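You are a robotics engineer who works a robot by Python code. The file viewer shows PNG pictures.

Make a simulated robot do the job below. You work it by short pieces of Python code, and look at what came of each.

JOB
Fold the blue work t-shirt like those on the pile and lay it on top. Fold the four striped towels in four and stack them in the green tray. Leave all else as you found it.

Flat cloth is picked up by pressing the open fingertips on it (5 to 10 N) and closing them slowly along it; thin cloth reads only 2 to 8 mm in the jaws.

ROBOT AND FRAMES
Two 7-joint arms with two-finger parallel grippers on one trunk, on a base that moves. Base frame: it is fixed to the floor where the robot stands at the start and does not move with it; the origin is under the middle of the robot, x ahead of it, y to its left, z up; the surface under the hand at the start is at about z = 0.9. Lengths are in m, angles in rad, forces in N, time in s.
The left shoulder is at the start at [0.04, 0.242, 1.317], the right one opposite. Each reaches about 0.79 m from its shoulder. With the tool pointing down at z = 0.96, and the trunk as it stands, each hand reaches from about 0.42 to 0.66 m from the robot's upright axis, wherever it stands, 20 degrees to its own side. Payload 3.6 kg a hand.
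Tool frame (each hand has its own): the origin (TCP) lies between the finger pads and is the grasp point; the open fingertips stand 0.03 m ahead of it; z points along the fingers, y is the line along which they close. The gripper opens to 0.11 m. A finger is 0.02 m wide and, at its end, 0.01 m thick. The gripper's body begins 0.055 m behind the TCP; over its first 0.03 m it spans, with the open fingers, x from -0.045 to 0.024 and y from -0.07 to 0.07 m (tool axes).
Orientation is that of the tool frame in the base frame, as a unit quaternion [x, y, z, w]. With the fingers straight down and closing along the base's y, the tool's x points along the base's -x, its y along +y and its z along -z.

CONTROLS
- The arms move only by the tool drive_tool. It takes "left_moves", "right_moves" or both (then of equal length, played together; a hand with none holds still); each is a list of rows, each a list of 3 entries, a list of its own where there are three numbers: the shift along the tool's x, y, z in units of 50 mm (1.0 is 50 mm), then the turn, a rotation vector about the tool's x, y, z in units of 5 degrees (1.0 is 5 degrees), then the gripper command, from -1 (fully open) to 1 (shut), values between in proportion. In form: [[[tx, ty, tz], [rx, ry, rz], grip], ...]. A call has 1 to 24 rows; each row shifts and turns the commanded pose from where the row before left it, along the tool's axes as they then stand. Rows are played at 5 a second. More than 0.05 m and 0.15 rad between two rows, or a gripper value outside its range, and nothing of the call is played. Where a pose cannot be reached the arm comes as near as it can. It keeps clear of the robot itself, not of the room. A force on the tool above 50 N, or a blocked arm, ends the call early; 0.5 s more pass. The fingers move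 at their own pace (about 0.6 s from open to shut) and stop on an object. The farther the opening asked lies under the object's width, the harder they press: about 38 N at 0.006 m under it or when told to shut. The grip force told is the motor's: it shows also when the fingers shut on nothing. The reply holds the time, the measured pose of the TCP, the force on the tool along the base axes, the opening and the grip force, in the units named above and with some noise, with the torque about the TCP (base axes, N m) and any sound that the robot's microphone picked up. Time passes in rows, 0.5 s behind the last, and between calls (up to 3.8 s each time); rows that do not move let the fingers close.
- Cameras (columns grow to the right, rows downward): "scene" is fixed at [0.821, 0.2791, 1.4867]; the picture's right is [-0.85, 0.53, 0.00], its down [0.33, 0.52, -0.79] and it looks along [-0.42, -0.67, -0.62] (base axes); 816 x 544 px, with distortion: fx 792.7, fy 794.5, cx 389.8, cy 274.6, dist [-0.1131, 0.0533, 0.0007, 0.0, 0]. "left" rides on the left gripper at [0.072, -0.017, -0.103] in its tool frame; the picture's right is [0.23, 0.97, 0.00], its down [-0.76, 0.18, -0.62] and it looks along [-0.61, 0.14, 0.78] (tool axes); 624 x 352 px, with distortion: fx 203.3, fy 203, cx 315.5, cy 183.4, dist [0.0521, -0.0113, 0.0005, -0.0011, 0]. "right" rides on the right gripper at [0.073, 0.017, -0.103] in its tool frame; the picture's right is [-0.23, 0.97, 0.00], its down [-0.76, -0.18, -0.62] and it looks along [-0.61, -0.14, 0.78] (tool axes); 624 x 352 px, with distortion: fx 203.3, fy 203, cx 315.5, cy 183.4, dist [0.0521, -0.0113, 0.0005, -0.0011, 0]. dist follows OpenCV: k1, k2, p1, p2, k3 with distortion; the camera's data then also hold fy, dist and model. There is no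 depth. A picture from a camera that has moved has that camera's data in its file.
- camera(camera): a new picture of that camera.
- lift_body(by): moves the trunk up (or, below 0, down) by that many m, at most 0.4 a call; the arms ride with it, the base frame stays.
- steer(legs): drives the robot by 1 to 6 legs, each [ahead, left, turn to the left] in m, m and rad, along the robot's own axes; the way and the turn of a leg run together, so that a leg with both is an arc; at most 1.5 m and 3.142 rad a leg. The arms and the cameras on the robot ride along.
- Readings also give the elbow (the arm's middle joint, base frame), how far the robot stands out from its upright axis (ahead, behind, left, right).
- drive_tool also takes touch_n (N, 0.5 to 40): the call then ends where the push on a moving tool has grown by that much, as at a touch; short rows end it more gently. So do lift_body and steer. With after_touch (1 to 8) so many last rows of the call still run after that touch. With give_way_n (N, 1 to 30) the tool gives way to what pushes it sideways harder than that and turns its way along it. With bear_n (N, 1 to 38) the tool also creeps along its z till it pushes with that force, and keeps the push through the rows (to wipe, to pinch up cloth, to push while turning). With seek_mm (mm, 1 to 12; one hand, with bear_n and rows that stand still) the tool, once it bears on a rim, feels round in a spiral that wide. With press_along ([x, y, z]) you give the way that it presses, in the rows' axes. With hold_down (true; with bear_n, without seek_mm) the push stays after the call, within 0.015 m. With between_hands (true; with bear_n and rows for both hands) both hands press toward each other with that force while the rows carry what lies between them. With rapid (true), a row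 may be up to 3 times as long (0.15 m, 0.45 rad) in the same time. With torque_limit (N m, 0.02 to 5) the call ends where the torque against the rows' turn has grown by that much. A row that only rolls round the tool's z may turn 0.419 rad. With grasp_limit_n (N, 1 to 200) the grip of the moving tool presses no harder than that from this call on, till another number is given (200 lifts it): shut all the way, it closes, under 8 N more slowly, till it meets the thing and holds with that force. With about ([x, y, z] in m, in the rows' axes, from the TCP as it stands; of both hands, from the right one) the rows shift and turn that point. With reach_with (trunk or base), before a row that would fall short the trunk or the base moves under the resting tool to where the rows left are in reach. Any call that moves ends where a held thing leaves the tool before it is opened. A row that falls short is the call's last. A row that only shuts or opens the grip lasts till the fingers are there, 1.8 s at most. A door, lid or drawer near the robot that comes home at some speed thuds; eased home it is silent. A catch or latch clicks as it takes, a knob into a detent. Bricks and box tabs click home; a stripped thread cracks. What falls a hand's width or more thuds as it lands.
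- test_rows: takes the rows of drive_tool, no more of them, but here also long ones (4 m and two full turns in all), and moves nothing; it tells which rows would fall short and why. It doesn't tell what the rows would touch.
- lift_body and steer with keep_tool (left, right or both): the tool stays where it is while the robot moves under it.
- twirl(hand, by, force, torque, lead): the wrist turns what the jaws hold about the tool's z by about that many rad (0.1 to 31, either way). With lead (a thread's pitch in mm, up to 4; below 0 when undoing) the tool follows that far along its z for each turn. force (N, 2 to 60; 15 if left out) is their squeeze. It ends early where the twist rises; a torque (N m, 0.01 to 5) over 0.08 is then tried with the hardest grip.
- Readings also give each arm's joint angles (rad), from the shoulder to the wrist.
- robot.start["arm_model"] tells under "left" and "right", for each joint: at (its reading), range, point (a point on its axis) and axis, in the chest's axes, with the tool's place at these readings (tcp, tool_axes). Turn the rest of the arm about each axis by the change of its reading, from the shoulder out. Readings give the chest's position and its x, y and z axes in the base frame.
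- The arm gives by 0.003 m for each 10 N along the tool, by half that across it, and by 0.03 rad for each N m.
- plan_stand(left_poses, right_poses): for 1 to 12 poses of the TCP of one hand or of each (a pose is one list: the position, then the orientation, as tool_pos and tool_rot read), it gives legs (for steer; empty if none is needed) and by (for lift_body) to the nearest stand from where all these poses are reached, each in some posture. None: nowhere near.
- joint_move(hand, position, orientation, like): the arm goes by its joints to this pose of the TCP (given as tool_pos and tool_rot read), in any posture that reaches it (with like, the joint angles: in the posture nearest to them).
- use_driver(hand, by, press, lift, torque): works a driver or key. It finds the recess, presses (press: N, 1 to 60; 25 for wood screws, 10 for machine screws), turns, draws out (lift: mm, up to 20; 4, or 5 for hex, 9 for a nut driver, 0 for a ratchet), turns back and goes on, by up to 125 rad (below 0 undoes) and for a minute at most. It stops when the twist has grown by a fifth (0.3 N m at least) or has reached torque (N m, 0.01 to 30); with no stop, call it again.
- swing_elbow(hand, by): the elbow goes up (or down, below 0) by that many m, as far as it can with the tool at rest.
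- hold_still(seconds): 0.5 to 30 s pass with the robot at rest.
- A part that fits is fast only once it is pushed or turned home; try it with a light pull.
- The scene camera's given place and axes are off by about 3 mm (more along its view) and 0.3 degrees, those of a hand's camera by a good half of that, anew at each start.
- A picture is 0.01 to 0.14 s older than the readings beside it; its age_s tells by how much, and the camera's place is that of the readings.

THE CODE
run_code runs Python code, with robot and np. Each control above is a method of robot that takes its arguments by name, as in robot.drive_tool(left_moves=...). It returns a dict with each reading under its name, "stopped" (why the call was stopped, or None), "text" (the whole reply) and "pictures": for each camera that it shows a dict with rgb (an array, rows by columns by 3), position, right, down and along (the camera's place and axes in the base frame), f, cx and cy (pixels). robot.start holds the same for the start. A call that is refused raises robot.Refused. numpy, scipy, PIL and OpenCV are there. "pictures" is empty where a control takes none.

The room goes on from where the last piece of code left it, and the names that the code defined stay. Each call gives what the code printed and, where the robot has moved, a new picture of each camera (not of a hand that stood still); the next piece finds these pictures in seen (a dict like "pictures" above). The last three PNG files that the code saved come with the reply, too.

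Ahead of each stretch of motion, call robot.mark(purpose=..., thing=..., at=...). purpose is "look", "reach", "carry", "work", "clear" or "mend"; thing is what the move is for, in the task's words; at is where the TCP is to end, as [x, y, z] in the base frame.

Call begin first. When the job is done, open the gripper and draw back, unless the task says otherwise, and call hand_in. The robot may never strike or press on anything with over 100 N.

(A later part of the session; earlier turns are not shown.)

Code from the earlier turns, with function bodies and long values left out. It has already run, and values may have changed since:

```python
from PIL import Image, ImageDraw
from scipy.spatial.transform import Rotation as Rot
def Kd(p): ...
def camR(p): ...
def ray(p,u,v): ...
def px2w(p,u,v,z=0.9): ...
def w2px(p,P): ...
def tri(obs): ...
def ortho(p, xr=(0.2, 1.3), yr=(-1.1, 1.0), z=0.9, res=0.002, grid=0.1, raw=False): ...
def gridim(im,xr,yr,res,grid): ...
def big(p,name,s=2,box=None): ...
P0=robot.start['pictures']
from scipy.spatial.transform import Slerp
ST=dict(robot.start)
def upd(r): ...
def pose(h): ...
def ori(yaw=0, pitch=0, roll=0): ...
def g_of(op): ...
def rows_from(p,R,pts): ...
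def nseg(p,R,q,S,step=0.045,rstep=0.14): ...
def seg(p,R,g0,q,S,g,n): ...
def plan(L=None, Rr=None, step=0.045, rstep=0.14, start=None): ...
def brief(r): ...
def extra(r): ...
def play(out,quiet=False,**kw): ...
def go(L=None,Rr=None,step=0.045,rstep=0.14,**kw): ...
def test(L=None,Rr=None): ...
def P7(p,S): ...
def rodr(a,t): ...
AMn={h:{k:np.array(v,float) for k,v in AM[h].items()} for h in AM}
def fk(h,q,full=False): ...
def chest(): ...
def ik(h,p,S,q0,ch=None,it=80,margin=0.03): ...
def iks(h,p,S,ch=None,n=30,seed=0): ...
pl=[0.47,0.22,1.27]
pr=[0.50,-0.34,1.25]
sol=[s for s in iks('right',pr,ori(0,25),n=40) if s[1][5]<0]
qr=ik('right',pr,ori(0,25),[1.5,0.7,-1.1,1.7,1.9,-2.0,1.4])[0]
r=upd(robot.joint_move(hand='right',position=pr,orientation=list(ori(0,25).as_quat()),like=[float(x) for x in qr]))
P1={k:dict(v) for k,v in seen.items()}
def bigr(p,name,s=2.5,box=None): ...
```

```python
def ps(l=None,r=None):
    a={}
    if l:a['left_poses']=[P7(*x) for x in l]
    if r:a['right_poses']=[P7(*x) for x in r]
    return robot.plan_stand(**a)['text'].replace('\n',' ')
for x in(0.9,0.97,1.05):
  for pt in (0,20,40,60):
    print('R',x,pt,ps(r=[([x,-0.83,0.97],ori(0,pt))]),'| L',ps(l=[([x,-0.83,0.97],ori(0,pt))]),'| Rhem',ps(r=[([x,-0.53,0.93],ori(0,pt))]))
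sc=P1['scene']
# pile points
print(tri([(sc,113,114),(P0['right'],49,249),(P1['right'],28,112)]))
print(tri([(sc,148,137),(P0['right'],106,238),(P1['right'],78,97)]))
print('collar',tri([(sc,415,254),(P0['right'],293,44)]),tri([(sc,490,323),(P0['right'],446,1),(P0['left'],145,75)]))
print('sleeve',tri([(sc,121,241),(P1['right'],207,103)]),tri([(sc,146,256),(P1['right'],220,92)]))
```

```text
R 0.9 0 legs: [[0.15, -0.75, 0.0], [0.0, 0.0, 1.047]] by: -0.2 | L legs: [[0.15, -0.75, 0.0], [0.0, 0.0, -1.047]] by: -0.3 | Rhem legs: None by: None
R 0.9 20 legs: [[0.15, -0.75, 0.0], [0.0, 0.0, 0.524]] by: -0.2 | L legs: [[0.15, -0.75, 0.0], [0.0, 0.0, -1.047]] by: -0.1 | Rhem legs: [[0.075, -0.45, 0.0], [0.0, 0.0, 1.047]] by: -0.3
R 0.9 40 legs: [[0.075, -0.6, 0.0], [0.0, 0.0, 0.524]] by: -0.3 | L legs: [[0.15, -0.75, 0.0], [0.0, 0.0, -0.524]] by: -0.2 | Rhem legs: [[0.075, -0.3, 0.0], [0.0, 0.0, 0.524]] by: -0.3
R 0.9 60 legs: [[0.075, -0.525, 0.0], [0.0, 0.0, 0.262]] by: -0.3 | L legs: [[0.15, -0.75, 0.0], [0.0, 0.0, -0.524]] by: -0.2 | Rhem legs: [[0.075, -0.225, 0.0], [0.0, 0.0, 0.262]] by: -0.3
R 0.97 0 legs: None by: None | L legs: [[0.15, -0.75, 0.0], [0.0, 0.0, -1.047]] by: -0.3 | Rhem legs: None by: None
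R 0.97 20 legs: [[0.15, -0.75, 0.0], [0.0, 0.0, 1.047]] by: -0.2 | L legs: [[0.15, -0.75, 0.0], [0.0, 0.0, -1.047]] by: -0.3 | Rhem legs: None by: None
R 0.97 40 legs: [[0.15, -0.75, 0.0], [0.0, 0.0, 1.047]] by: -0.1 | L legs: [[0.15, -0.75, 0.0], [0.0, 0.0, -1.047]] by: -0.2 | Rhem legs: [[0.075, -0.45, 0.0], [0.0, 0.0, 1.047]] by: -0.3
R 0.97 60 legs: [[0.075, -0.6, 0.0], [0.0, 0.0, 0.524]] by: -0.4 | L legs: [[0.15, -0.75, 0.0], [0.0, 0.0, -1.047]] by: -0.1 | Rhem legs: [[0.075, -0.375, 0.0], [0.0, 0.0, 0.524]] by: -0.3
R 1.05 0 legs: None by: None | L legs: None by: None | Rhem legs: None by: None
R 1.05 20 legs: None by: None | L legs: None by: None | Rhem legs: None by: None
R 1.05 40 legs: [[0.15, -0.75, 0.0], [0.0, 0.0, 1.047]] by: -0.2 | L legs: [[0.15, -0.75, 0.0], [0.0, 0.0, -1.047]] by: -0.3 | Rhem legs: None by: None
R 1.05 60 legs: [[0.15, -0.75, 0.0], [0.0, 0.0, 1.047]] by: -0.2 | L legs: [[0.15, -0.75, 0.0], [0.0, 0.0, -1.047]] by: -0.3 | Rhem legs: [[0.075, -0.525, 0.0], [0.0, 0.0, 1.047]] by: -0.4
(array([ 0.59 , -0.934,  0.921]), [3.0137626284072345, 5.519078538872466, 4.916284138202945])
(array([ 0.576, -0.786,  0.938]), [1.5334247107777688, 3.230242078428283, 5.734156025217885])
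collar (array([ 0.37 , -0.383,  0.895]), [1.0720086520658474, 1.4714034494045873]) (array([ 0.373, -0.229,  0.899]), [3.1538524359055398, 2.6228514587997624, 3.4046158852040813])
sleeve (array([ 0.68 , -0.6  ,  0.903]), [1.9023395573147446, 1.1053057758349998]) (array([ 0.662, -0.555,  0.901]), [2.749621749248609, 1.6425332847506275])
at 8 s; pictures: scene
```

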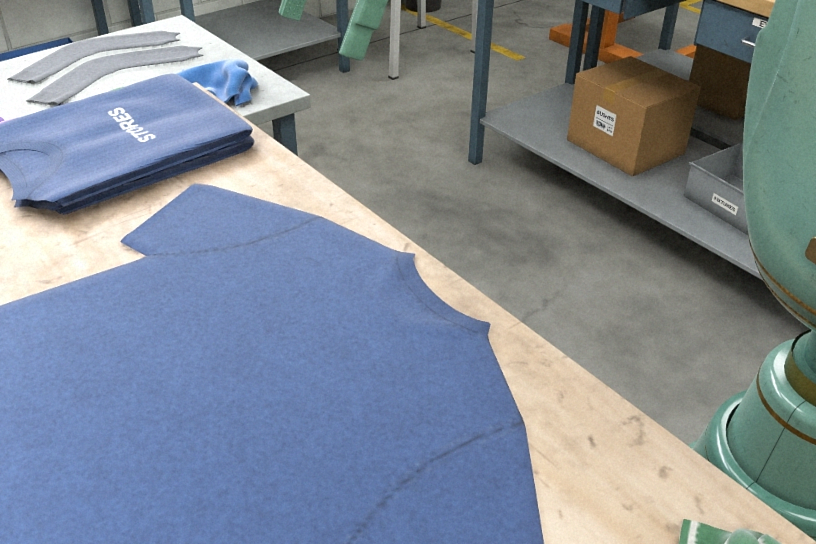

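```python
robot.mark(purpose='reach',thing='blue work t-shirt',at=[0.5,-0.34,1.04])
r=upd(robot.lift_body(by=-0.21));print(r['text'])
```

```text
clock: 11.5
left_tool_pos: [0.4701, 0.2197, 1.0609]
left_tool_rot: [-0.087, 0.981, 0.014, 0.173]
left_wrist_force: [-0.1, -0.1, -0.1]
left_moment: [0.0, -0.02, -0.01]
left_opening: 0.11
left_grip_force: 0.2
left_joint angles: [2.337, 0.913, -1.716, 2.161, 2.267, -1.906, 2.018]
left_elbow: [0.2861, 0.4709, 1.2118]
right_tool_pos: [0.5004, -0.3398, 1.0401]
right_tool_rot: [0.0, 0.977, 0.0, 0.214]
right_wrist_force: [0.4, -0.2, -0.6]
right_moment: [0.02, 0.01, 0.01]
right_opening: 0.11
right_grip_force: 0.1
right_joint angles: [1.677, 1.232, -1.052, 2.093, 2.091, -2.026, 1.485]
right_elbow: [0.2291, -0.5282, 1.1052]
trunk travel left (down, up): [-0.221, 0.542]
robot x, y, heading: [0.0007, -0.0002, 0.0]
stands out: [0.52, 0.28, 0.54, 0.6]
chest position: [0.0817, -0.0001, 1.1095]
chest axes: [[0.9742, 0.0, -0.2257], [0.0, 1.0, 0.0001], [0.2257, -0.0001, 0.9742]]
at 11 s; pictures: scene, right, left
```

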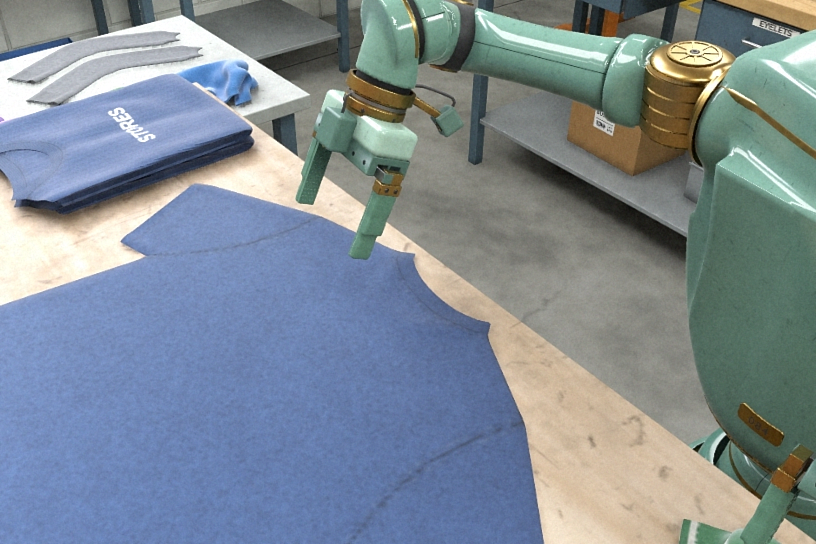

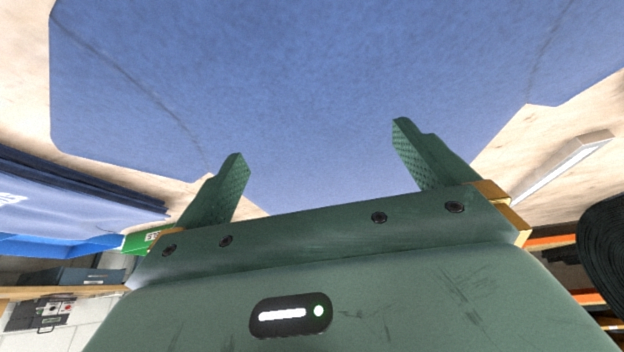

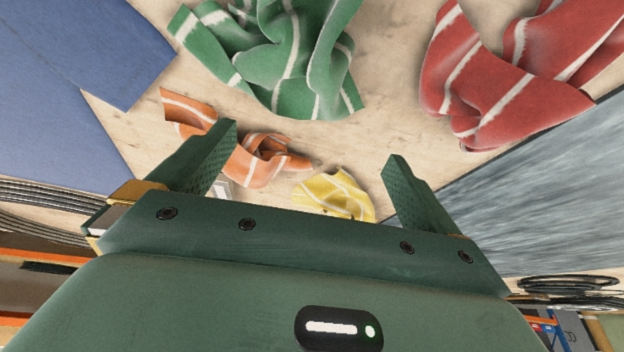

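```python
P2={k:dict(v) for k,v in seen.items()}
def ncc(a,b):
    a=a-a.mean();b=b-b.mean();return (a*b).sum()/np.sqrt((a*a).sum()*(b*b).sum())
for z in np.arange(0.92,0.965,0.005):
    ims=[ortho(p,(0.52,0.64),(-0.96,-0.74),z,0.001,raw=True)[...,0].astype(float) for p in(P2['scene'],P0['right'],P1['right'])]
    print(round(z,3),[round(ncc(ims[i],ims[j]),2) for i,j in((0,1),(0,2),(1,2))])
ortho(P2['scene'],(0.33,0.9),(-1.1,-0.45),0.94,0.0007,0.05).save('a.png')
ortho(P1['right'],(0.33,1.2),(-1.1,-0.45),0.94,0.001,0.05).save('b.png')
ortho(P1['scene'],(0.3,0.9),(-0.75,0.15),0.902,0.0008,0.05).save('c.png')
```

```text
0.92 [np.float64(0.62), np.float64(0.27), np.float64(0.48)]
0.925 [np.float64(0.75), np.float64(0.31), np.float64(0.4)]
0.93 [np.float64(0.63), np.float64(0.41), np.float64(0.32)]
0.935 [np.float64(0.42), np.float64(0.52), np.float64(0.29)]
0.94 [np.float64(0.2), np.float64(0.53), np.float64(0.27)]
0.945 [np.float64(0.01), np.float64(0.38), np.float64(0.24)]
0.95 [np.float64(0.0), np.float64(0.16), np.float64(0.13)]
0.955 [np.float64(-0.04), np.float64(-0.02), np.float64(0.06)]
0.96 [np.float64(-0.07), np.float64(-0.14), np.float64(0.05)]
at 11 s; pictures: a.png, b.png, c.png
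```

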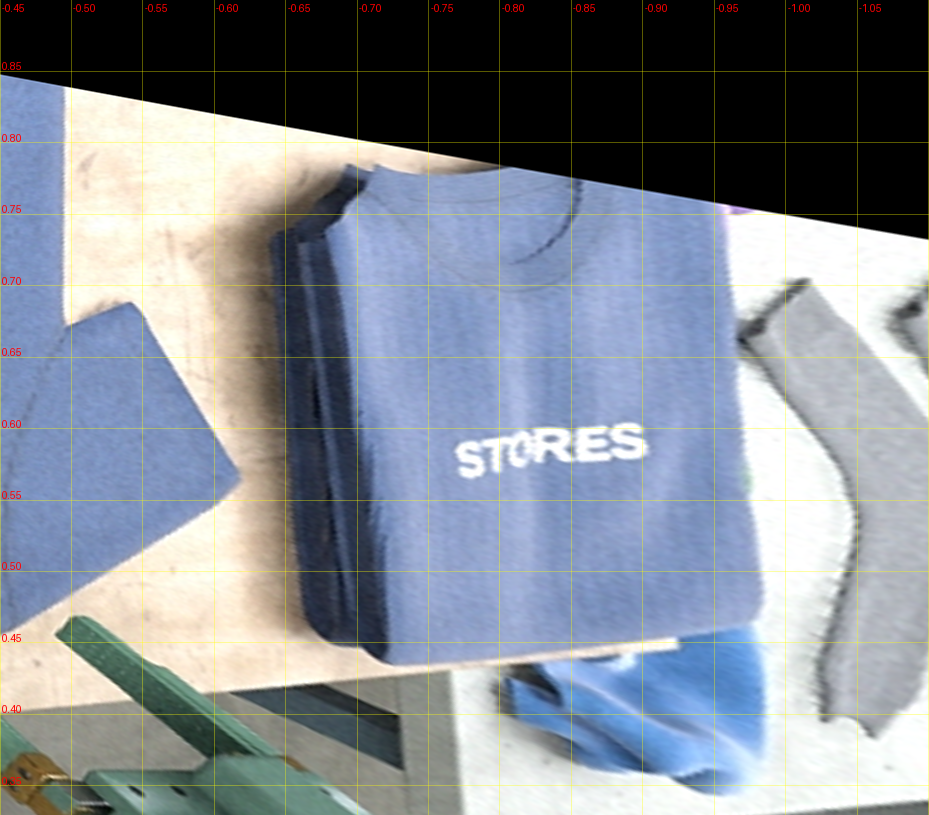

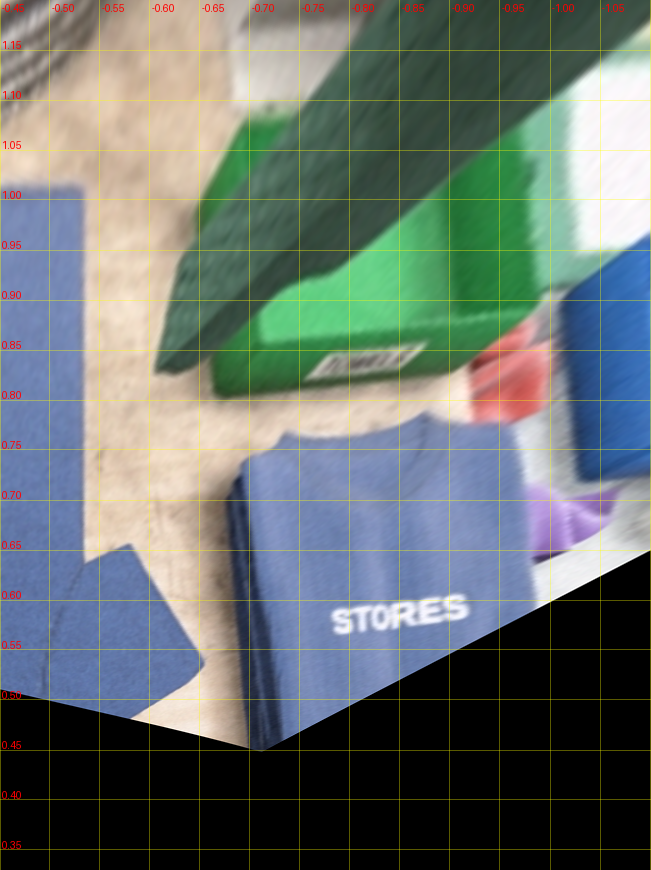

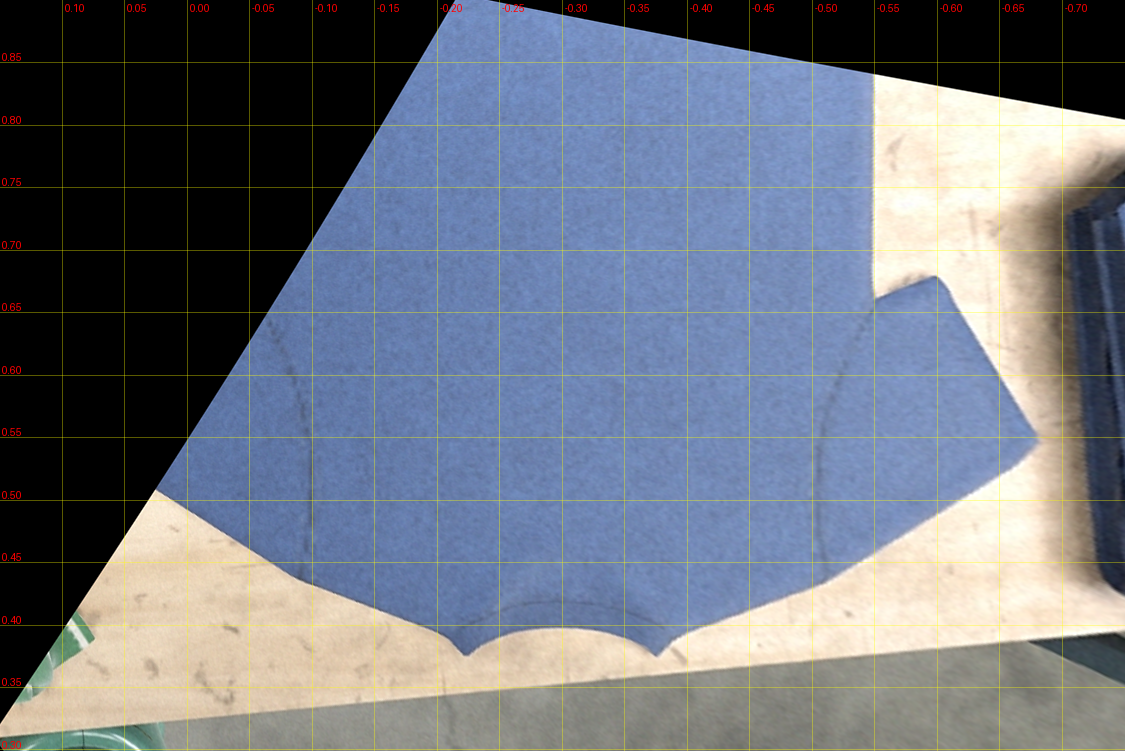

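```python
def chest_at(x,y,yaw,by):
    ph=0.0561-0.817*by
    Rz=Rot.from_euler('z',yaw,degrees=True).as_matrix()
    C=Rz@Rot.from_euler('y',ph).as_matrix()
    return np.array([x,y,0])+Rz@np.array([0.362*np.sin(ph),0,1.3178+0.992*by]),C
def edge_x(y): return 0.326-0.088*y
def segd(a,b,c,d):
    t=np.linspace(0,1,12)[:,None]
    A=a+(b-a)*t;B=c+(d-c)*t
    return np.linalg.norm(A[:,None]-B[None],axis=2).min()
def caps(h,q,ch):
    c,C=ch;P,A,pts,axs=fk(h,q,True)
    W=lambda v:c+C@v
    return [(W(pts[1]),W(pts[3]),0.06),(W(pts[3]),W(pts[5]),0.05),(W(pts[5]),W(P-0.1*A[:,2]),0.05),
            (W(P-0.085*A[:,2]-0.045*A[:,1]),W(P-0.085*A[:,2]+0.045*A[:,1]),0.04),(W(P-0.05*A[:,2]),W(P+0.02*A[:,2]),0.025),
            (W(P-0.11*A[:,2]+0.075*A[:,0]),W(P-0.13*A[:,2]+0.075*A[:,0]),0.025)]
def armdist(ql,qr,ch):
    return min(segd(a,b,c,d)-r-s for a,b,r in caps('left',ql,ch) for c,d,s in caps('right',qr,ch))
def tipT(tip,S): return np.array(tip,float)-0.03*S.apply([0,0,1])
QN={'left':np.array([1.3,0.7,-1.2,1.2,1.5,-1.3,1.2]),'right':np.array([1.3,0.7,-1.2,1.2,1.5,-1.3,1.2])}
def tipz(S):  # height of the fingertip centre over its lowest corner
    return 0.01*abs(S.apply([1,0,0])[2])
for yaw in(0,20,35,50):
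  for by in(-0.21,-0.3):
    best=None
    for y0 in np.arange(-0.75,-0.25,0.05):
        ch=chest_at(edge_x(y0)-0.245,y0,yaw,by)
        sh=ch[0]+ch[1]@np.array([0.0194,-0.2418,0])
        xs=[]
        for yy,zz in((-0.53,0.91),(-0.38,0.92)):
            S=ori(10,45); w=np.array([0,yy,zz])-0.22*S.apply([0,0,1])
            d2=0.59**2-(w[1]-sh[1])**2-(w[2]-sh[2])**2
            xs.append(sh[0]+np.sqrt(max(d2,0))-w[0])
        print(yaw,by,round(y0,2),sh,np.round(xs,3)) if abs(y0+0.6)<0.01 or abs(y0+0.45)<0.01 else None
```

```text
0 -0.21 -0.6 [ 0.234 -0.842  1.105] [0.903 0.785]
0 -0.21 -0.45 [ 0.221 -0.692  1.105] [0.947 0.89 ]
0 -0.3 -0.6 [ 0.26  -0.842  1.014] [0.927 0.807]
0 -0.3 -0.45 [ 0.247 -0.692  1.014] [0.972 0.913]
20 -0.21 -0.6 [ 0.311 -0.793  1.105] [1.004 0.91 ]
20 -0.21 -0.45 [ 0.298 -0.643  1.105] [1.033 0.991]
20 -0.3 -0.6 [ 0.335 -0.784  1.014] [1.03  0.938]
20 -0.3 -0.45 [ 0.322 -0.634  1.014] [1.058 1.016]
35 -0.21 -0.6 [ 0.355 -0.74   1.105] [1.067 0.994]
35 -0.21 -0.45 [ 0.342 -0.59   1.105] [1.083 1.055]
35 -0.3 -0.6 [ 0.376 -0.726  1.014] [1.092 1.021]
35 -0.3 -0.45 [ 0.362 -0.576  1.014] [1.103 1.078]
50 -0.21 -0.6 [ 0.384 -0.678  1.105] [1.113 1.06 ]
50 -0.21 -0.45 [ 0.37  -0.528  1.105] [1.112 1.1  ]
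50 -0.3 -0.6 [ 0.4   -0.659  1.014] [1.132 1.083]
50 -0.3 -0.45 [ 0.387 -0.509  1.014] [1.126 1.118]
at 11 s; pictures: none, as the robot has not moved
```

```python
def arc(a,b,h,t):
    a=np.array(a,float);b=np.array(b,float)
    s=(1-np.cos(np.pi*t))/2
    return a+(b-a)*s+np.array([0,0,h*np.sin(np.pi*t)])
def sl(Ra,Rb,t): return Slerp([0,1],Rot.concatenate([Ra,Rb]))(t)
def ikm(h,p,S,q0,ch):
    # IK with a pull toward a mid posture
    q=np.array(q0,float)
    for k in range(3):
        q,e=ik(h,p,S,q+0.25*(QN[h]-q)*np.array([1,1,1,0,0.5,0.5,0]),ch)
    return q,e
def check(paths,ch,q0=None,verbose=False):
    q={h:np.array((q0 or QN)[h],float) for h in paths};emax={h:0 for h in paths};dmin=9;zmin=9;mg=9
    for i in range(len(next(iter(paths.values())))):
        for h in paths:
            p,S=paths[h][i][:2]
            q[h],e=ikm(h,p,S,q[h],ch);emax[h]=max(emax[h],e)
            zmin=min(zmin,caps(h,q[h],ch)[0][1][2])
            mg=min(mg,np.minimum(q[h]-AMn[h]['range'][:,0],AMn[h]['range'][:,1]-q[h]).min())
            if verbose: print(i,h,q[h],round(e,4))
        if len(paths)==2: dmin=min(dmin,armdist(q['left'],q['right'],ch))
    return {h:round(float(e),4) for h,e in emax.items()},round(float(dmin),3),round(float(zmin),3),round(float(mg),2)
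def sidepaths(xg,n=6):
    Lp=[];Rp=[]
    for t in np.linspace(0,1,n+1):
        S=sl(ori(-90,20),ori(-90,45),t); Lp.append((tipT(arc([0.565,-0.648,0.905],[0.565,-0.26,0.92],0.16,t),S),S))
        S=ori(10,45); Rp.append((tipT(arc([xg,-0.525,0.907],[xg,-0.375,0.92],0.06,t),S),S))
    return {'left':Lp,'right':Rp}
for yaw in(30,40,50):
  for y0 in(-0.55,-0.6,-0.65,-0.7):
    ch=chest_at(edge_x(y0)-0.25,y0,yaw,-0.21)
    print(yaw,y0,[(xg,check(sidepaths(xg),ch)) for xg in(0.96,1.0)])
```

```text
30 -0.55 [(0.96, ({'left': 0.0608, 'right': 0.0002}, 0.063, 1.023, 0.03)), (1.0, ({'left': 0.0608, 'right': 0.0002}, 0.061, 1.023, 0.03))]
30 -0.6 [(0.96, ({'left': 0.0056, 'right': 0.0002}, 0.05, 1.03, 0.03)), (1.0, ({'left': 0.0056, 'right': 0.0209}, 0.052, 1.03, 0.03))]
30 -0.65 [(0.96, ({'left': 0.0002, 'right': 0.0162}, 0.05, 1.039, 0.03)), (1.0, ({'left': 0.0002, 'right': 0.0468}, 0.049, 1.039, 0.03))]
30 -0.7 [(0.96, ({'left': 0.0009, 'right': 0.0454}, 0.05, 1.041, 0.03)), (1.0, ({'left': 0.0009, 'right': 0.0748}, 0.043, 1.041, 0.03))]
40 -0.55 [(0.96, ({'left': 0.1253, 'right': 0.0001}, 0.101, 1.036, 0.03)), (1.0, ({'left': 0.1253, 'right': 0.0001}, 0.087, 1.036, 0.03))]
40 -0.6 [(0.96, ({'left': 0.0747, 'right': 0.0001}, 0.093, 1.045, 0.03)), (1.0, ({'left': 0.0747, 'right': 0.0001}, 0.101, 1.045, 0.03))]
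40 -0.65 [(0.96, ({'left': 0.0414, 'right': 0.0001}, 0.071, 1.047, 0.03)), (1.0, ({'left': 0.0414, 'right': 0.0036}, 0.083, 1.049, 0.03))]
40 -0.7 [(0.96, ({'left': 0.009, 'right': 0.0025}, 0.067, 1.047, 0.03)), (1.0, ({'left': 0.009, 'right': 0.0321}, 0.074, 1.052, 0.03))]
50 -0.55 [(0.96, ({'left': 0.197, 'right': 0.0002}, 0.085, 1.053, 0.03)), (1.0, ({'left': 0.197, 'right': 0.0002}, 0.083, 1.054, 0.03))]
50 -0.6 [(0.96, ({'left': 0.1491, 'right': 0.0002}, 0.11, 1.05, 0.03)), (1.0, ({'left': 0.1491, 'right': 0.0002}, 0.102, 1.055, 0.03))]
50 -0.65 [(0.96, ({'left': 0.1073, 'right': 0.0002}, 0.12, 1.053, 0.03)), (1.0, ({'left': 0.1073, 'right': 0.0002}, 0.121, 1.059, 0.03))]
50 -0.7 [(0.96, ({'left': 0.0745, 'right': 0.0002}, 0.102, 1.054, 0.03)), (1.0, ({'left': 0.0745, 'right': 0.0002}, 0.123, 1.054, 0.03))]
at 11 s; pictures: none, as the robot has not moved
```

```python
def sidepaths(xg,n=6,l0=35,l1=50,fy=15):
    Lp=[];Rp=[]
    for t in np.linspace(0,1,n+1):
        S=sl(ori(-90,l0),ori(-90,l1),t); Lp.append((tipT(arc([0.565,-0.648,0.905],[0.565,-0.26,0.92],0.16,t),S),S))
        S=ori(fy,45); Rp.append((tipT(arc([xg,-0.525,0.907],[xg,-0.375,0.92],0.06,t),S),S))
    return {'left':Lp,'right':Rp}
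for by in(-0.21,-0.27):
 for yaw in(30,35,40):
  for y0 in(-0.55,-0.6,-0.65):
    ch=chest_at(edge_x(y0)-0.25,y0,yaw,by)
    print(by,yaw,y0,[(xg,check(sidepaths(xg,l1=45),ch)) for xg in(0.98,1.01)])
ch=chest_at(edge_x(-0.6)-0.25,-0.6,35,-0.21)
check(sidepaths(0.99,l1=45),ch,verbose=True)
```

```text
-0.21 30 -0.55 [(0.98, ({'left': 0.0072, 'right': 0.0002}, 0.069, 1.023, 0.03)), (1.01, ({'left': 0.0072, 'right': 0.0014}, 0.055, 1.023, 0.03))]
-0.21 30 -0.6 [(0.98, ({'left': 0.0001, 'right': 0.0002}, 0.076, 1.022, 0.13)), (1.01, ({'left': 0.0001, 'right': 0.0264}, 0.073, 1.022, 0.03))]
-0.21 30 -0.65 [(0.98, ({'left': 0.0002, 'right': 0.0259}, 0.08, 1.02, 0.03)), (1.01, ({'left': 0.0002, 'right': 0.0523}, 0.078, 1.02, 0.05))]
-0.21 35 -0.55 [(0.98, ({'left': 0.0568, 'right': 0.0002}, 0.075, 1.028, 0.03)), (1.01, ({'left': 0.0568, 'right': 0.0002}, 0.063, 1.028, 0.03))]
-0.21 35 -0.6 [(0.98, ({'left': 0.0002, 'right': 0.0001}, 0.083, 1.036, 0.03)), (1.01, ({'left': 0.0002, 'right': 0.0023}, 0.075, 1.036, 0.03))]
-0.21 35 -0.65 [(0.98, ({'left': 0.0, 'right': 0.0031}, 0.088, 1.023, 0.05)), (1.01, ({'left': 0.0, 'right': 0.0285}, 0.09, 1.023, 0.05))]
-0.21 40 -0.55 [(0.98, ({'left': 0.0867, 'right': 0.0002}, 0.094, 1.027, 0.03)), (1.01, ({'left': 0.0867, 'right': 0.0002}, 0.083, 1.027, 0.03))]
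-0.21 40 -0.6 [(0.98, ({'left': 0.0499, 'right': 0.0002}, 0.088, 1.045, 0.03)), (1.01, ({'left': 0.0499, 'right': 0.0002}, 0.077, 1.045, 0.03))]
-0.21 40 -0.65 [(0.98, ({'left': 0.0001, 'right': 0.0001}, 0.094, 1.032, 0.03)), (1.01, ({'left': 0.0001, 'right': 0.0059}, 0.093, 1.032, 0.03))]
-0.27 30 -0.55 [(0.98, ({'left': 0.0068, 'right': 0.0002}, 0.049, 0.987, 0.03)), (1.01, ({'left': 0.0068, 'right': 0.0002}, 0.036, 0.987, 0.03))]
-0.27 30 -0.6 [(0.98, ({'left': 0.0001, 'right': 0.0002}, 0.072, 0.994, 0.03)), (1.01, ({'left': 0.0001, 'right': 0.0061}, 0.059, 0.994, 0.03))]
-0.27 30 -0.65 [(0.98, ({'left': 0.0141, 'right': 0.0077}, 0.085, 0.987, 0.03)), (1.01, ({'left': 0.0141, 'right': 0.0301}, 0.077, 0.987, 0.03))]
-0.27 35 -0.55 [(0.98, ({'left': 0.0637, 'right': 0.0002}, 0.049, 0.993, 0.03)), (1.01, ({'left': 0.0637, 'right': 0.0002}, 0.039, 0.993, 0.03))]
-0.27 35 -0.6 [(0.98, ({'left': 0.0002, 'right': 0.0002}, 0.066, 1.0, 0.03)), (1.01, ({'left': 0.0002, 'right': 0.0002}, 0.055, 1.0, 0.03))]
-0.27 35 -0.65 [(0.98, ({'left': 0.01, 'right': 0.0002}, 0.089, 0.995, 0.03)), (1.01, ({'left': 0.01, 'right': 0.0093}, 0.078, 0.995, 0.03))]
-0.27 40 -0.55 [(0.98, ({'left': 0.1035, 'right': 0.0002}, 0.052, 1.001, 0.03)), (1.01, ({'left': 0.1035, 'right': 0.0}, 0.043, 1.001, 0.03))]
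-0.27 40 -0.6 [(0.98, ({'left': 0.0522, 'right': 0.0002}, 0.062, 1.006, 0.03)), (1.01, ({'left': 0.0522, 'right': 0.0002}, 0.052, 1.006, 0.03))]
-0.27 40 -0.65 [(0.98, ({'left': 0.0066, 'right': 0.0002}, 0.083, 1.006, 0.03)), (1.01, ({'left': 0.0066, 'right': 0.0002}, 0.074, 1.006, 0.03))]
0 left [ 1.63  -0.371 -1.466  1.231  2.119 -1.385 -0.259] 0.0002
0 right [ 1.489  0.832 -1.178  1.243  1.123 -1.264  1.181] 0.0001
1 left [ 1.7   -0.322 -1.269  1.276  2.218 -1.59  -0.145] 0.0001
1 right [ 1.536  0.804 -1.147  1.231  1.163 -1.347  1.177] 0.0001
2 left [ 1.775 -0.17  -1.15   1.317  2.401 -1.749 -0.124] 0.0
2 right [ 1.594  0.72  -1.138  1.16   1.177 -1.408  1.18 ] 0.0001
3 left [ 1.796  0.025 -1.099  1.309  2.587 -1.897 -0.195] 0.0
3 right [ 1.644  0.601 -1.151  1.036  1.163 -1.417  1.176] 0.0002
4 left [ 1.757  0.19  -1.096  1.238  2.71  -2.028 -0.335] 0.0
4 right [ 1.675  0.472 -1.179  0.875  1.131 -1.366  1.153] 0.0
5 left [ 1.663  0.281 -1.109  1.133  2.725 -2.095 -0.522] 0.0
5 right [ 1.678  0.364 -1.214  0.718  1.097 -1.274  1.12 ] 0.0001
6 left [ 1.527  0.298 -1.117  1.05   2.633 -2.05  -0.724] 0.0
6 right [ 1.652  0.314 -1.247  0.632  1.068 -1.184  1.103] 0.0002
at 11 s; pictures: none, as the robot has not moved
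```

```python
for uv in((476,163),(345,70),(393,78)): print(px2w(P1['scene'],*uv,0))
def base(): return np.array(ST['robot x, y, heading'],float)
def leg_to(x,y,yaw,frm=None):
    b=base() if frm is None else np.array(frm); th=np.radians(yaw)-b[2]
    d=Rot.from_euler('z',-b[2]).apply([x-b[0],y-b[1],0])[:2]
    if abs(th)>1e-4:
        V=np.array([[np.sin(th),-(1-np.cos(th))],[1-np.cos(th),np.sin(th)]])/th
        d=np.linalg.solve(V,d)
    return [float(d[0]),float(d[1]),float(th)]
def drive(x,y,yaw,**kw):
    r=upd(robot.steer(legs=[leg_to(x,y,yaw)],**kw));brief(r);extra(r);b=base();print(' base',b[:2],round(np.degrees(b[2]),1));return r
robot.mark(purpose='reach',thing='right side of the blue t-shirt',at=[0.73,-0.6,1.04])
drive(0.125,-0.61,35);print(ST['text'])
```

```text
[-0.821 -1.734  0.   ]
[-0.825 -2.735  0.   ]
[-0.965 -2.542  0.   ]
t=15.5 stopped=None
 left p=[ 0.382 -0.161  1.061] F=[-0.2 -0.2 -0.2] open=0.1100 gf=0.0
 right p=[ 0.732 -0.599  1.04 ] F=[ 0.2 -0.3 -0.4] open=0.1100 gf=0.1
 base [ 0.128 -0.614] 35.1
clock: 15.5
left_tool_pos: [0.3818, -0.1613, 1.0606]
left_tool_rot: [-0.382, 0.908, 0.067, 0.16]
left_wrist_force: [-0.2, -0.2, -0.2]
left_moment: [0.03, -0.02, -0.01]
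left_opening: 0.11
left_grip_force: 0.0
left_joint angles: [2.337, 0.915, -1.716, 2.162, 2.267, -1.906, 2.019]
left_elbow: [0.086, -0.0629, 1.2108]
right_tool_pos: [0.7316, -0.5992, 1.0397]
right_tool_rot: [-0.297, 0.93, 0.065, 0.204]
right_wrist_force: [0.2, -0.3, -0.4]
right_moment: [0.05, 0.0, 0.03]
right_opening: 0.11
right_grip_force: 0.1
right_joint angles: [1.676, 1.234, -1.052, 2.094, 2.087, -2.025, 1.484]
right_elbow: [0.6189, -0.909, 1.1039]
trunk travel left (down, up): [-0.223, 0.54]
robot x, y, heading: [0.1279, -0.6144, 0.613]
stands out: [0.52, 0.28, 0.54, 0.6]
chest position: [0.1934, -0.5658, 1.1099]
chest axes: [[0.7933, 0.5656, -0.2253], [-0.5804, 0.8143, 0.0006], [0.1838, 0.1303, 0.9743]]
at 16 s; pictures: scene, right, left
```

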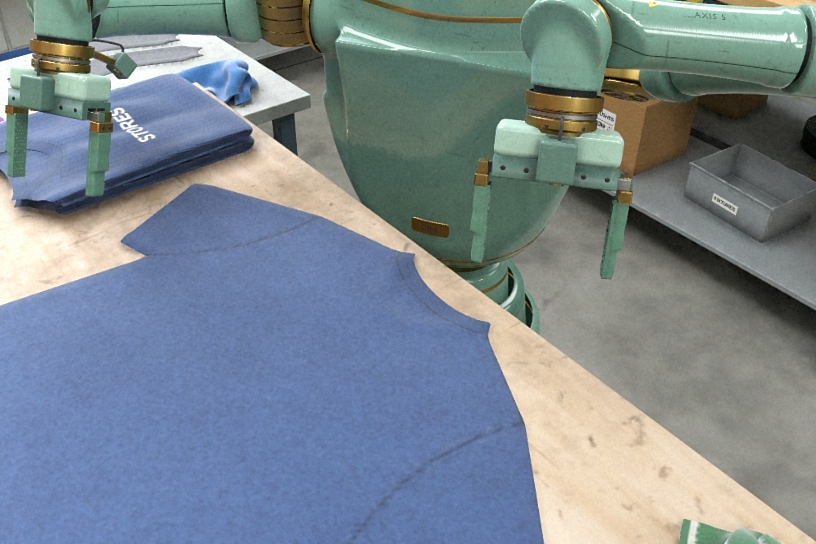

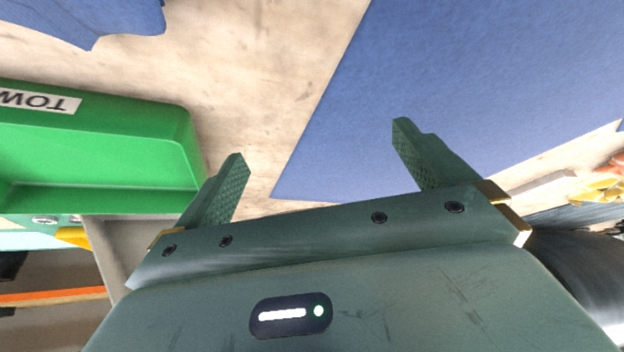

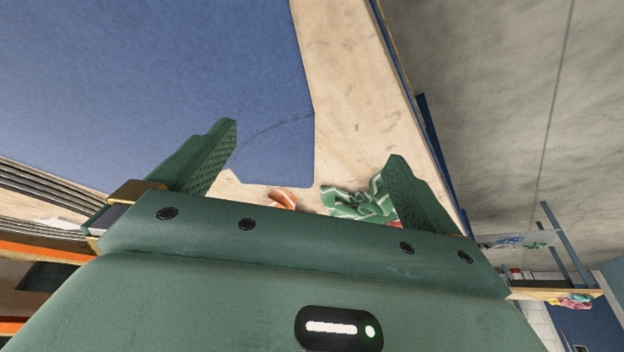

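```python
P3={k:dict(v) for k,v in seen.items()}
ortho(P3['right'],(0.7,1.3),(-1.1,-0.3),0.902,0.001,0.05).save('a.png')
big(P3['right'],'b.png',4,(0,60,300,260))
print('hem corner',px2w(P3['right'],270,197,0.902),px2w(P3['right'],370,0,0.902))
print(tri([(P3['right'],270,197),(P1['right'],285,177)]))
Sl0=ori(-90,35);Sr0=ori(15,45)
test([(tipT([0.565,-0.648,0.96],Sl0),Sl0),(tipT([0.565,-0.648,0.905],Sl0),Sl0),(tipT([0.565,-0.45,1.07],ori(-90,40)),ori(-90,40)),(tipT([0.565,-0.26,0.92],ori(-90,45)),ori(-90,45))],
     [(tipT([0.99,-0.525,0.96],Sr0),Sr0),(tipT([0.99,-0.525,0.907],Sr0),Sr0),(tipT([0.99,-0.45,0.97],Sr0),Sr0),(tipT([0.99,-0.375,0.92],Sr0),Sr0)])
```

```text
hem corner [ 1.072 -0.554  0.902] [ 0.682 -0.559  0.902]
(array([ 1.076, -0.553,  0.902]), [0.6446419711064243, 0.39801388953629524])
every row is in reach
at 16 s; pictures: scene, a.png, b.png
```

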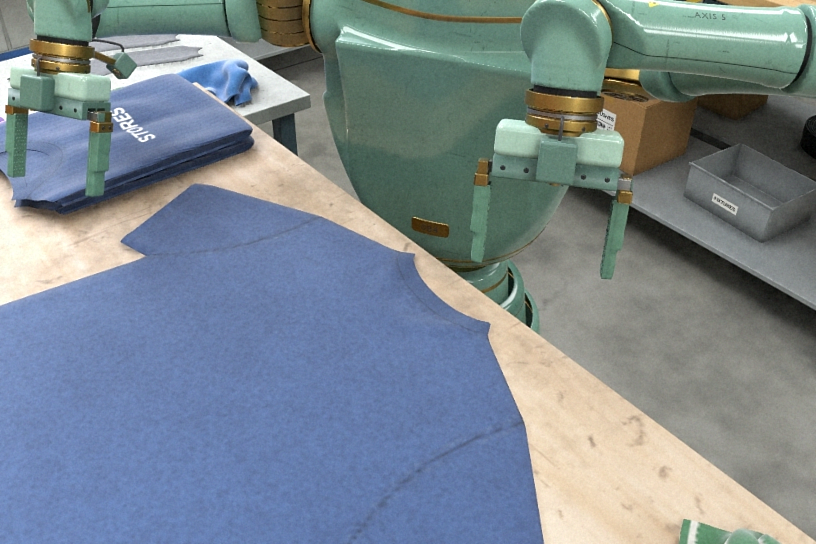

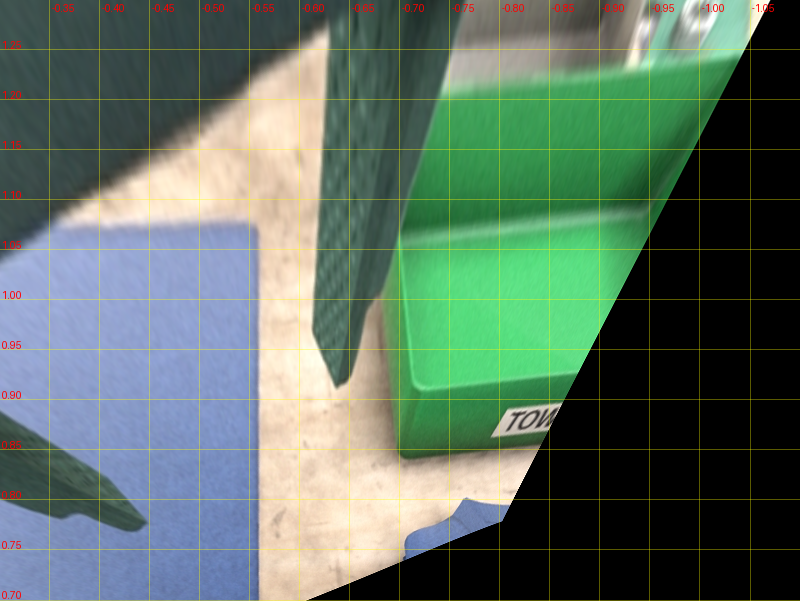

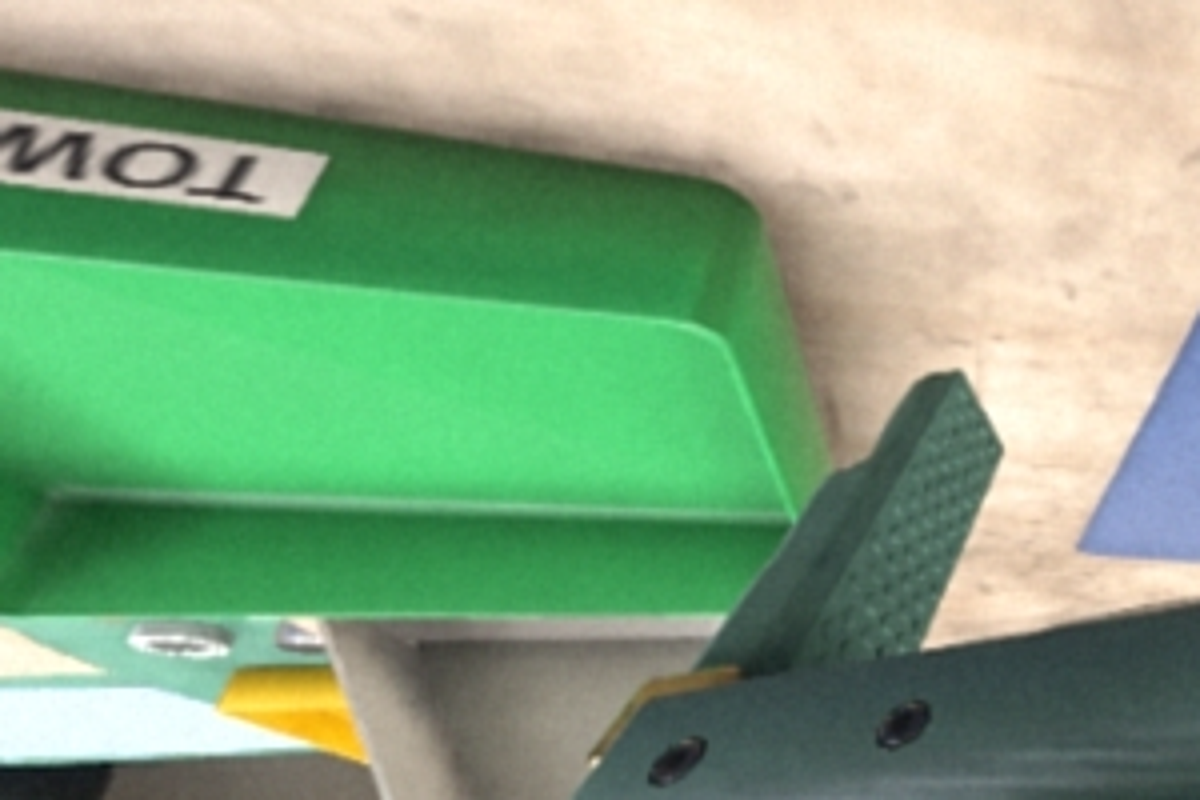

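```python
robot.mark(purpose='reach',thing='right sleeve and side edge of the blue t-shirt',at=list(tipT([0.565,-0.648,0.905],Sl0)))
r=go([(tipT([0.565,-0.648,0.945],Sl0),Sl0,g_of(0.05))],[(tipT([0.995,-0.525,0.945],Sr0),Sr0,g_of(0.042))])
print(r['text'])
```

```text
| left joints allow a turn about the tool's z of: [2.793, -3.665] | right joints allow a turn about the tool's z of: [1.92, -4.189]
t=19.8 stopped=None
 left p=[ 0.565 -0.63   0.97 ] F=[ 0.   0.2 -0.1] open=0.0500 gf=0.0
 right p=[ 0.975 -0.53   0.966] F=[ 0.1 -0.1 -0.5] open=0.0420 gf=0.1
clock: 19.8
left_tool_pos: [0.5645, -0.6301, 0.9699]
left_tool_rot: [0.673, 0.674, -0.215, 0.214]
left_wrist_force: [0.0, 0.2, -0.1]
left_moment: [-0.02, -0.02, 0.0]
left_opening: 0.05
left_grip_force: 0.0
left_joint angles: [1.597, -0.379, -1.29, 1.241, 2.105, -1.595, -0.157]
left_elbow: [0.3749, -0.3119, 1.058]
right_tool_pos: [0.9747, -0.5299, 0.9662]
right_tool_rot: [-0.122, 0.915, 0.049, 0.38]
right_wrist_force: [0.1, -0.1, -0.5]
right_moment: [0.02, -0.04, 0.01]
right_opening: 0.042
right_grip_force: 0.1
right_joint angles: [1.494, 0.775, -1.028, 1.196, 1.131, -1.391, 1.124]
right_elbow: [0.655, -0.7781, 1.0479]
left joints allow a turn about the tool's z of: [2.793, -3.665]
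right joints allow a turn about the tool's z of: [1.92, -4.189]
trunk travel left (down, up): [-0.223, 0.54]
robot x, y, heading: [0.1277, -0.6142, 0.613]
stands out: [0.78, 0.28, 0.31, 0.52]
chest position: [0.1933, -0.5649, 1.1098]
chest axes: [[0.7935, 0.5652, -0.2254], [-0.5801, 0.8145, 0.0002], [0.1837, 0.1306, 0.9743]]
at 20 s; pictures: scene, right, left
```

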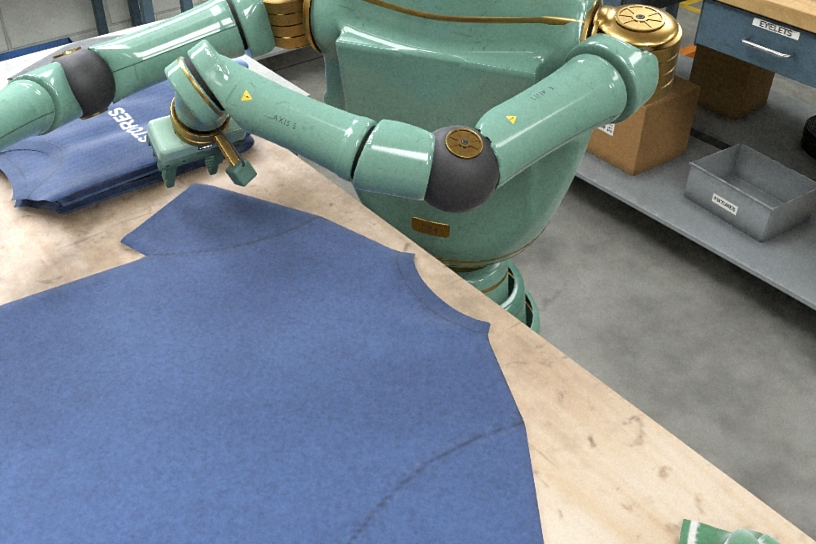

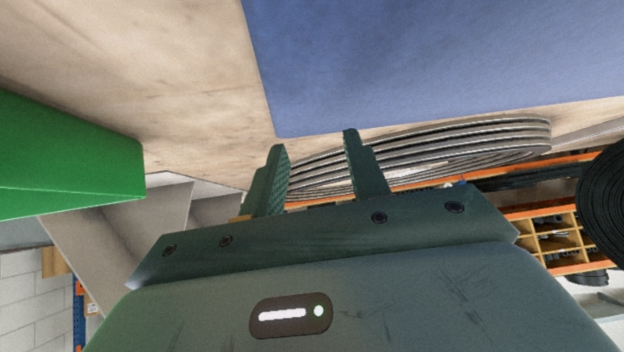

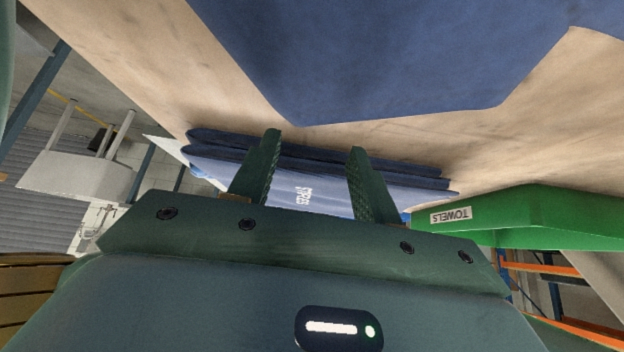

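```python
def tipof(h):
    p,S=pose(h);return p+0.03*S.apply([0,0,1])
print(px2w(seen['right'],277,138,0.902),px2w(seen['right'],241,0,0.902))
print(px2w(seen['left'],297,127,0.902),px2w(seen['left'],500,105,0.902),px2w(seen['left'],571,27,0.902),px2w(seen['left'],187,0,0.902))
ortho(seen['left'],(0.45,0.72),(-0.75,-0.5),0.902,0.0005,0.05).save('a.png')
print(tipof('left'),tipof('right'))
```

```text
[ 1.074 -0.554  0.902] [ 0.924 -0.554  0.902]
[ 0.549 -0.694  0.902] [ 0.683 -0.611  0.902] [ 0.661 -0.563  0.902] [ 0.484 -0.601  0.902]
[ 0.564 -0.647  0.945] [ 0.995 -0.524  0.945]
at 20 s; pictures: a.png
```

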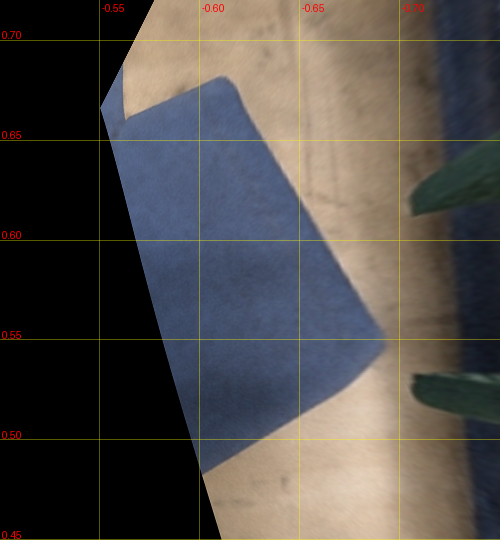

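```python
def one(h,w,**kw): return go(**{('L' if h=='left' else 'Rr'):w},**kw)
def down_in(S): return [float(x) for x in S.inv().apply([0,0,-1])]
def touch(h,dz=0.03,f=5,**kw):
    p,S=pose(h)
    return one(h,[(p-[0,0,dz],S,None)],step=0.006,touch_n=f,**kw)
def pinch(h,f=7,n=8,shift=(0,0,0),**kw):
    p,S=pose(h)
    return one(h,[(p+np.array(shift),S,1.0,n),(None,None,1.0,2)],bear_n=f,press_along=down_in(S),**kw)
go([(tipT([0.565,-0.662,0.92],Sl0),Sl0,None)],[(tipT([0.995,-0.524,0.922],Sr0),Sr0,None)])
touch('left');print(tipof('left'))
pinch('left');print(tipof('left'))
```

```text
| left joints allow a turn about the tool's z of: [2.793, -3.491] | right joints allow a turn about the tool's z of: [2.094, -4.189]
t=20.6 stopped=None
 left p=[ 0.565 -0.644  0.944] F=[-0.1 -0.1  0. ] open=0.0500 gf=0.1
 right p=[ 0.974 -0.53   0.944] F=[ 0.2  0.  -0.1] open=0.0420 gf=0.1
  | left joints allow a turn about the tool's z of: [2.793, -3.491] | stopped in row 4 (left hand): the force on the tool changed by as much as was asked; the commanded pose now lies on the row's line, as far along as the tool got
t=22.0 stopped=stopped in row 4 (left hand): the force on the tool changed by as much as was asked; the commanded pose now lies on the row's line, as far along as the tool got
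 left p=[ 0.566 -0.645  0.933] F=[0.5 0.2 1.2] open=0.0500 gf=0.0
 right p=[ 0.974 -0.53   0.944] F=[ 0.3  0.  -0.3] open=0.0420 gf=0.0
[ 0.566 -0.662  0.908]
  | left joints allow a turn about the tool's z of: [2.793, -3.491]
t=26.0 stopped=None
 left p=[ 0.565 -0.645  0.933] F=[0.2 1.9 9.1] open=0.0034 gf=38.2
 right p=[ 0.974 -0.53   0.944] F=[ 0.3 -0.3 -0.4] open=0.0420 gf=0.0
[ 0.566 -0.662  0.908]
at 26 s; pictures: scene, right, left
```

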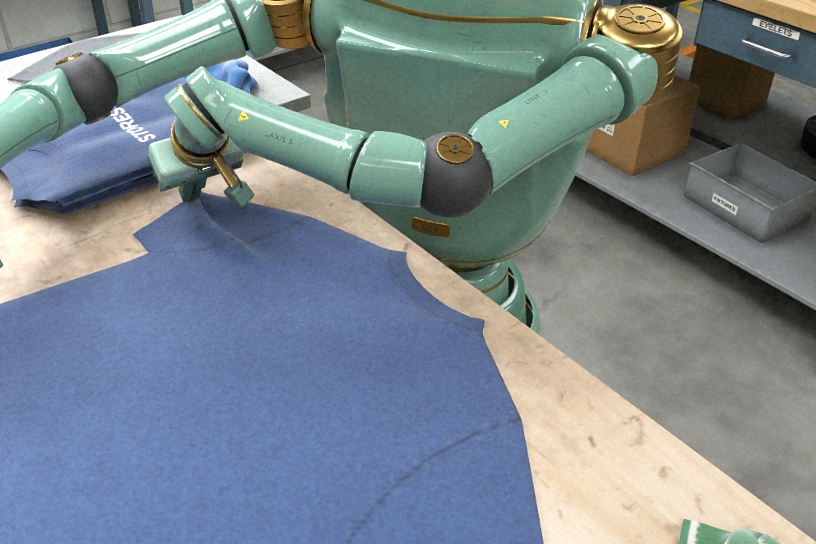

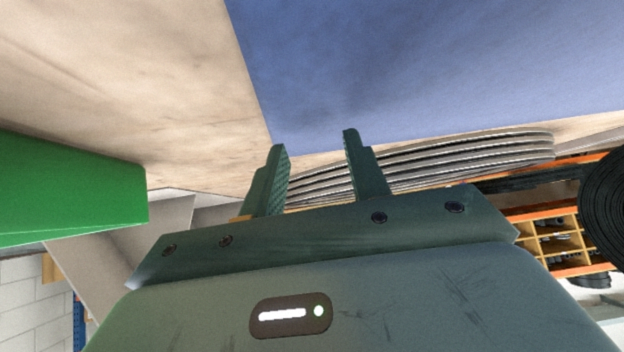

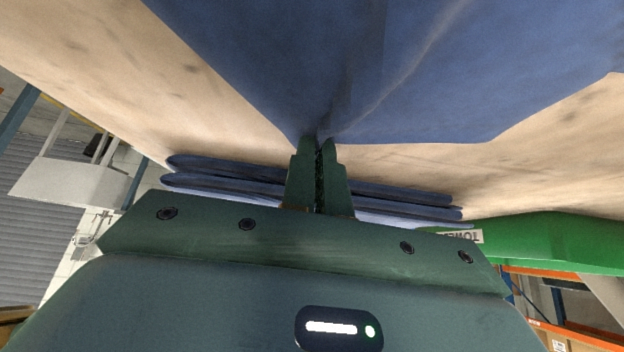

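```python
print(px2w(seen['right'],272,141,0.902),px2w(seen['right'],224,0,0.902))
robot.mark(purpose='reach',thing='side edge of the blue t-shirt near the hem',at=list(tipT([0.995,-0.524,0.908],Sr0)))
touch('right');print(tipof('right'))
pinch('right',shift=0.012*Sr0.apply([0,1,0]));print(tipof('right'))
```

```text
[ 1.02  -0.556  0.902] [ 0.904 -0.557  0.902]
  | right joints allow a turn about the tool's z of: [2.269, -4.189] | stopped in row 4 (right hand): the force on the tool changed by as much as was asked; the commanded pose now lies on the row's line, as far along as the tool got
t=27.6 stopped=stopped in row 4 (right hand): the force on the tool changed by as much as was asked; the commanded pose now lies on the row's line, as far along as the tool got
 left p=[ 0.566 -0.644  0.933] F=[0.2 0.2 2.4] open=0.0034 gf=38.3
 right p=[ 0.974 -0.53   0.93 ] F=[ 0.2 -0.4  2.5] open=0.0420 gf=0.2
[ 0.994 -0.524  0.908]
  | right joints allow a turn about the tool's z of: [2.094, -4.189]
t=29.7 stopped=None
 left p=[ 0.565 -0.644  0.933] F=[0.7 0.3 1.7] open=0.0034 gf=37.6
 right p=[ 0.971 -0.52   0.93 ] F=[ 0.  -2.3  6.8] open=0.0042 gf=5.5
[ 0.991 -0.515  0.908]
at 30 s; pictures: scene, right
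```

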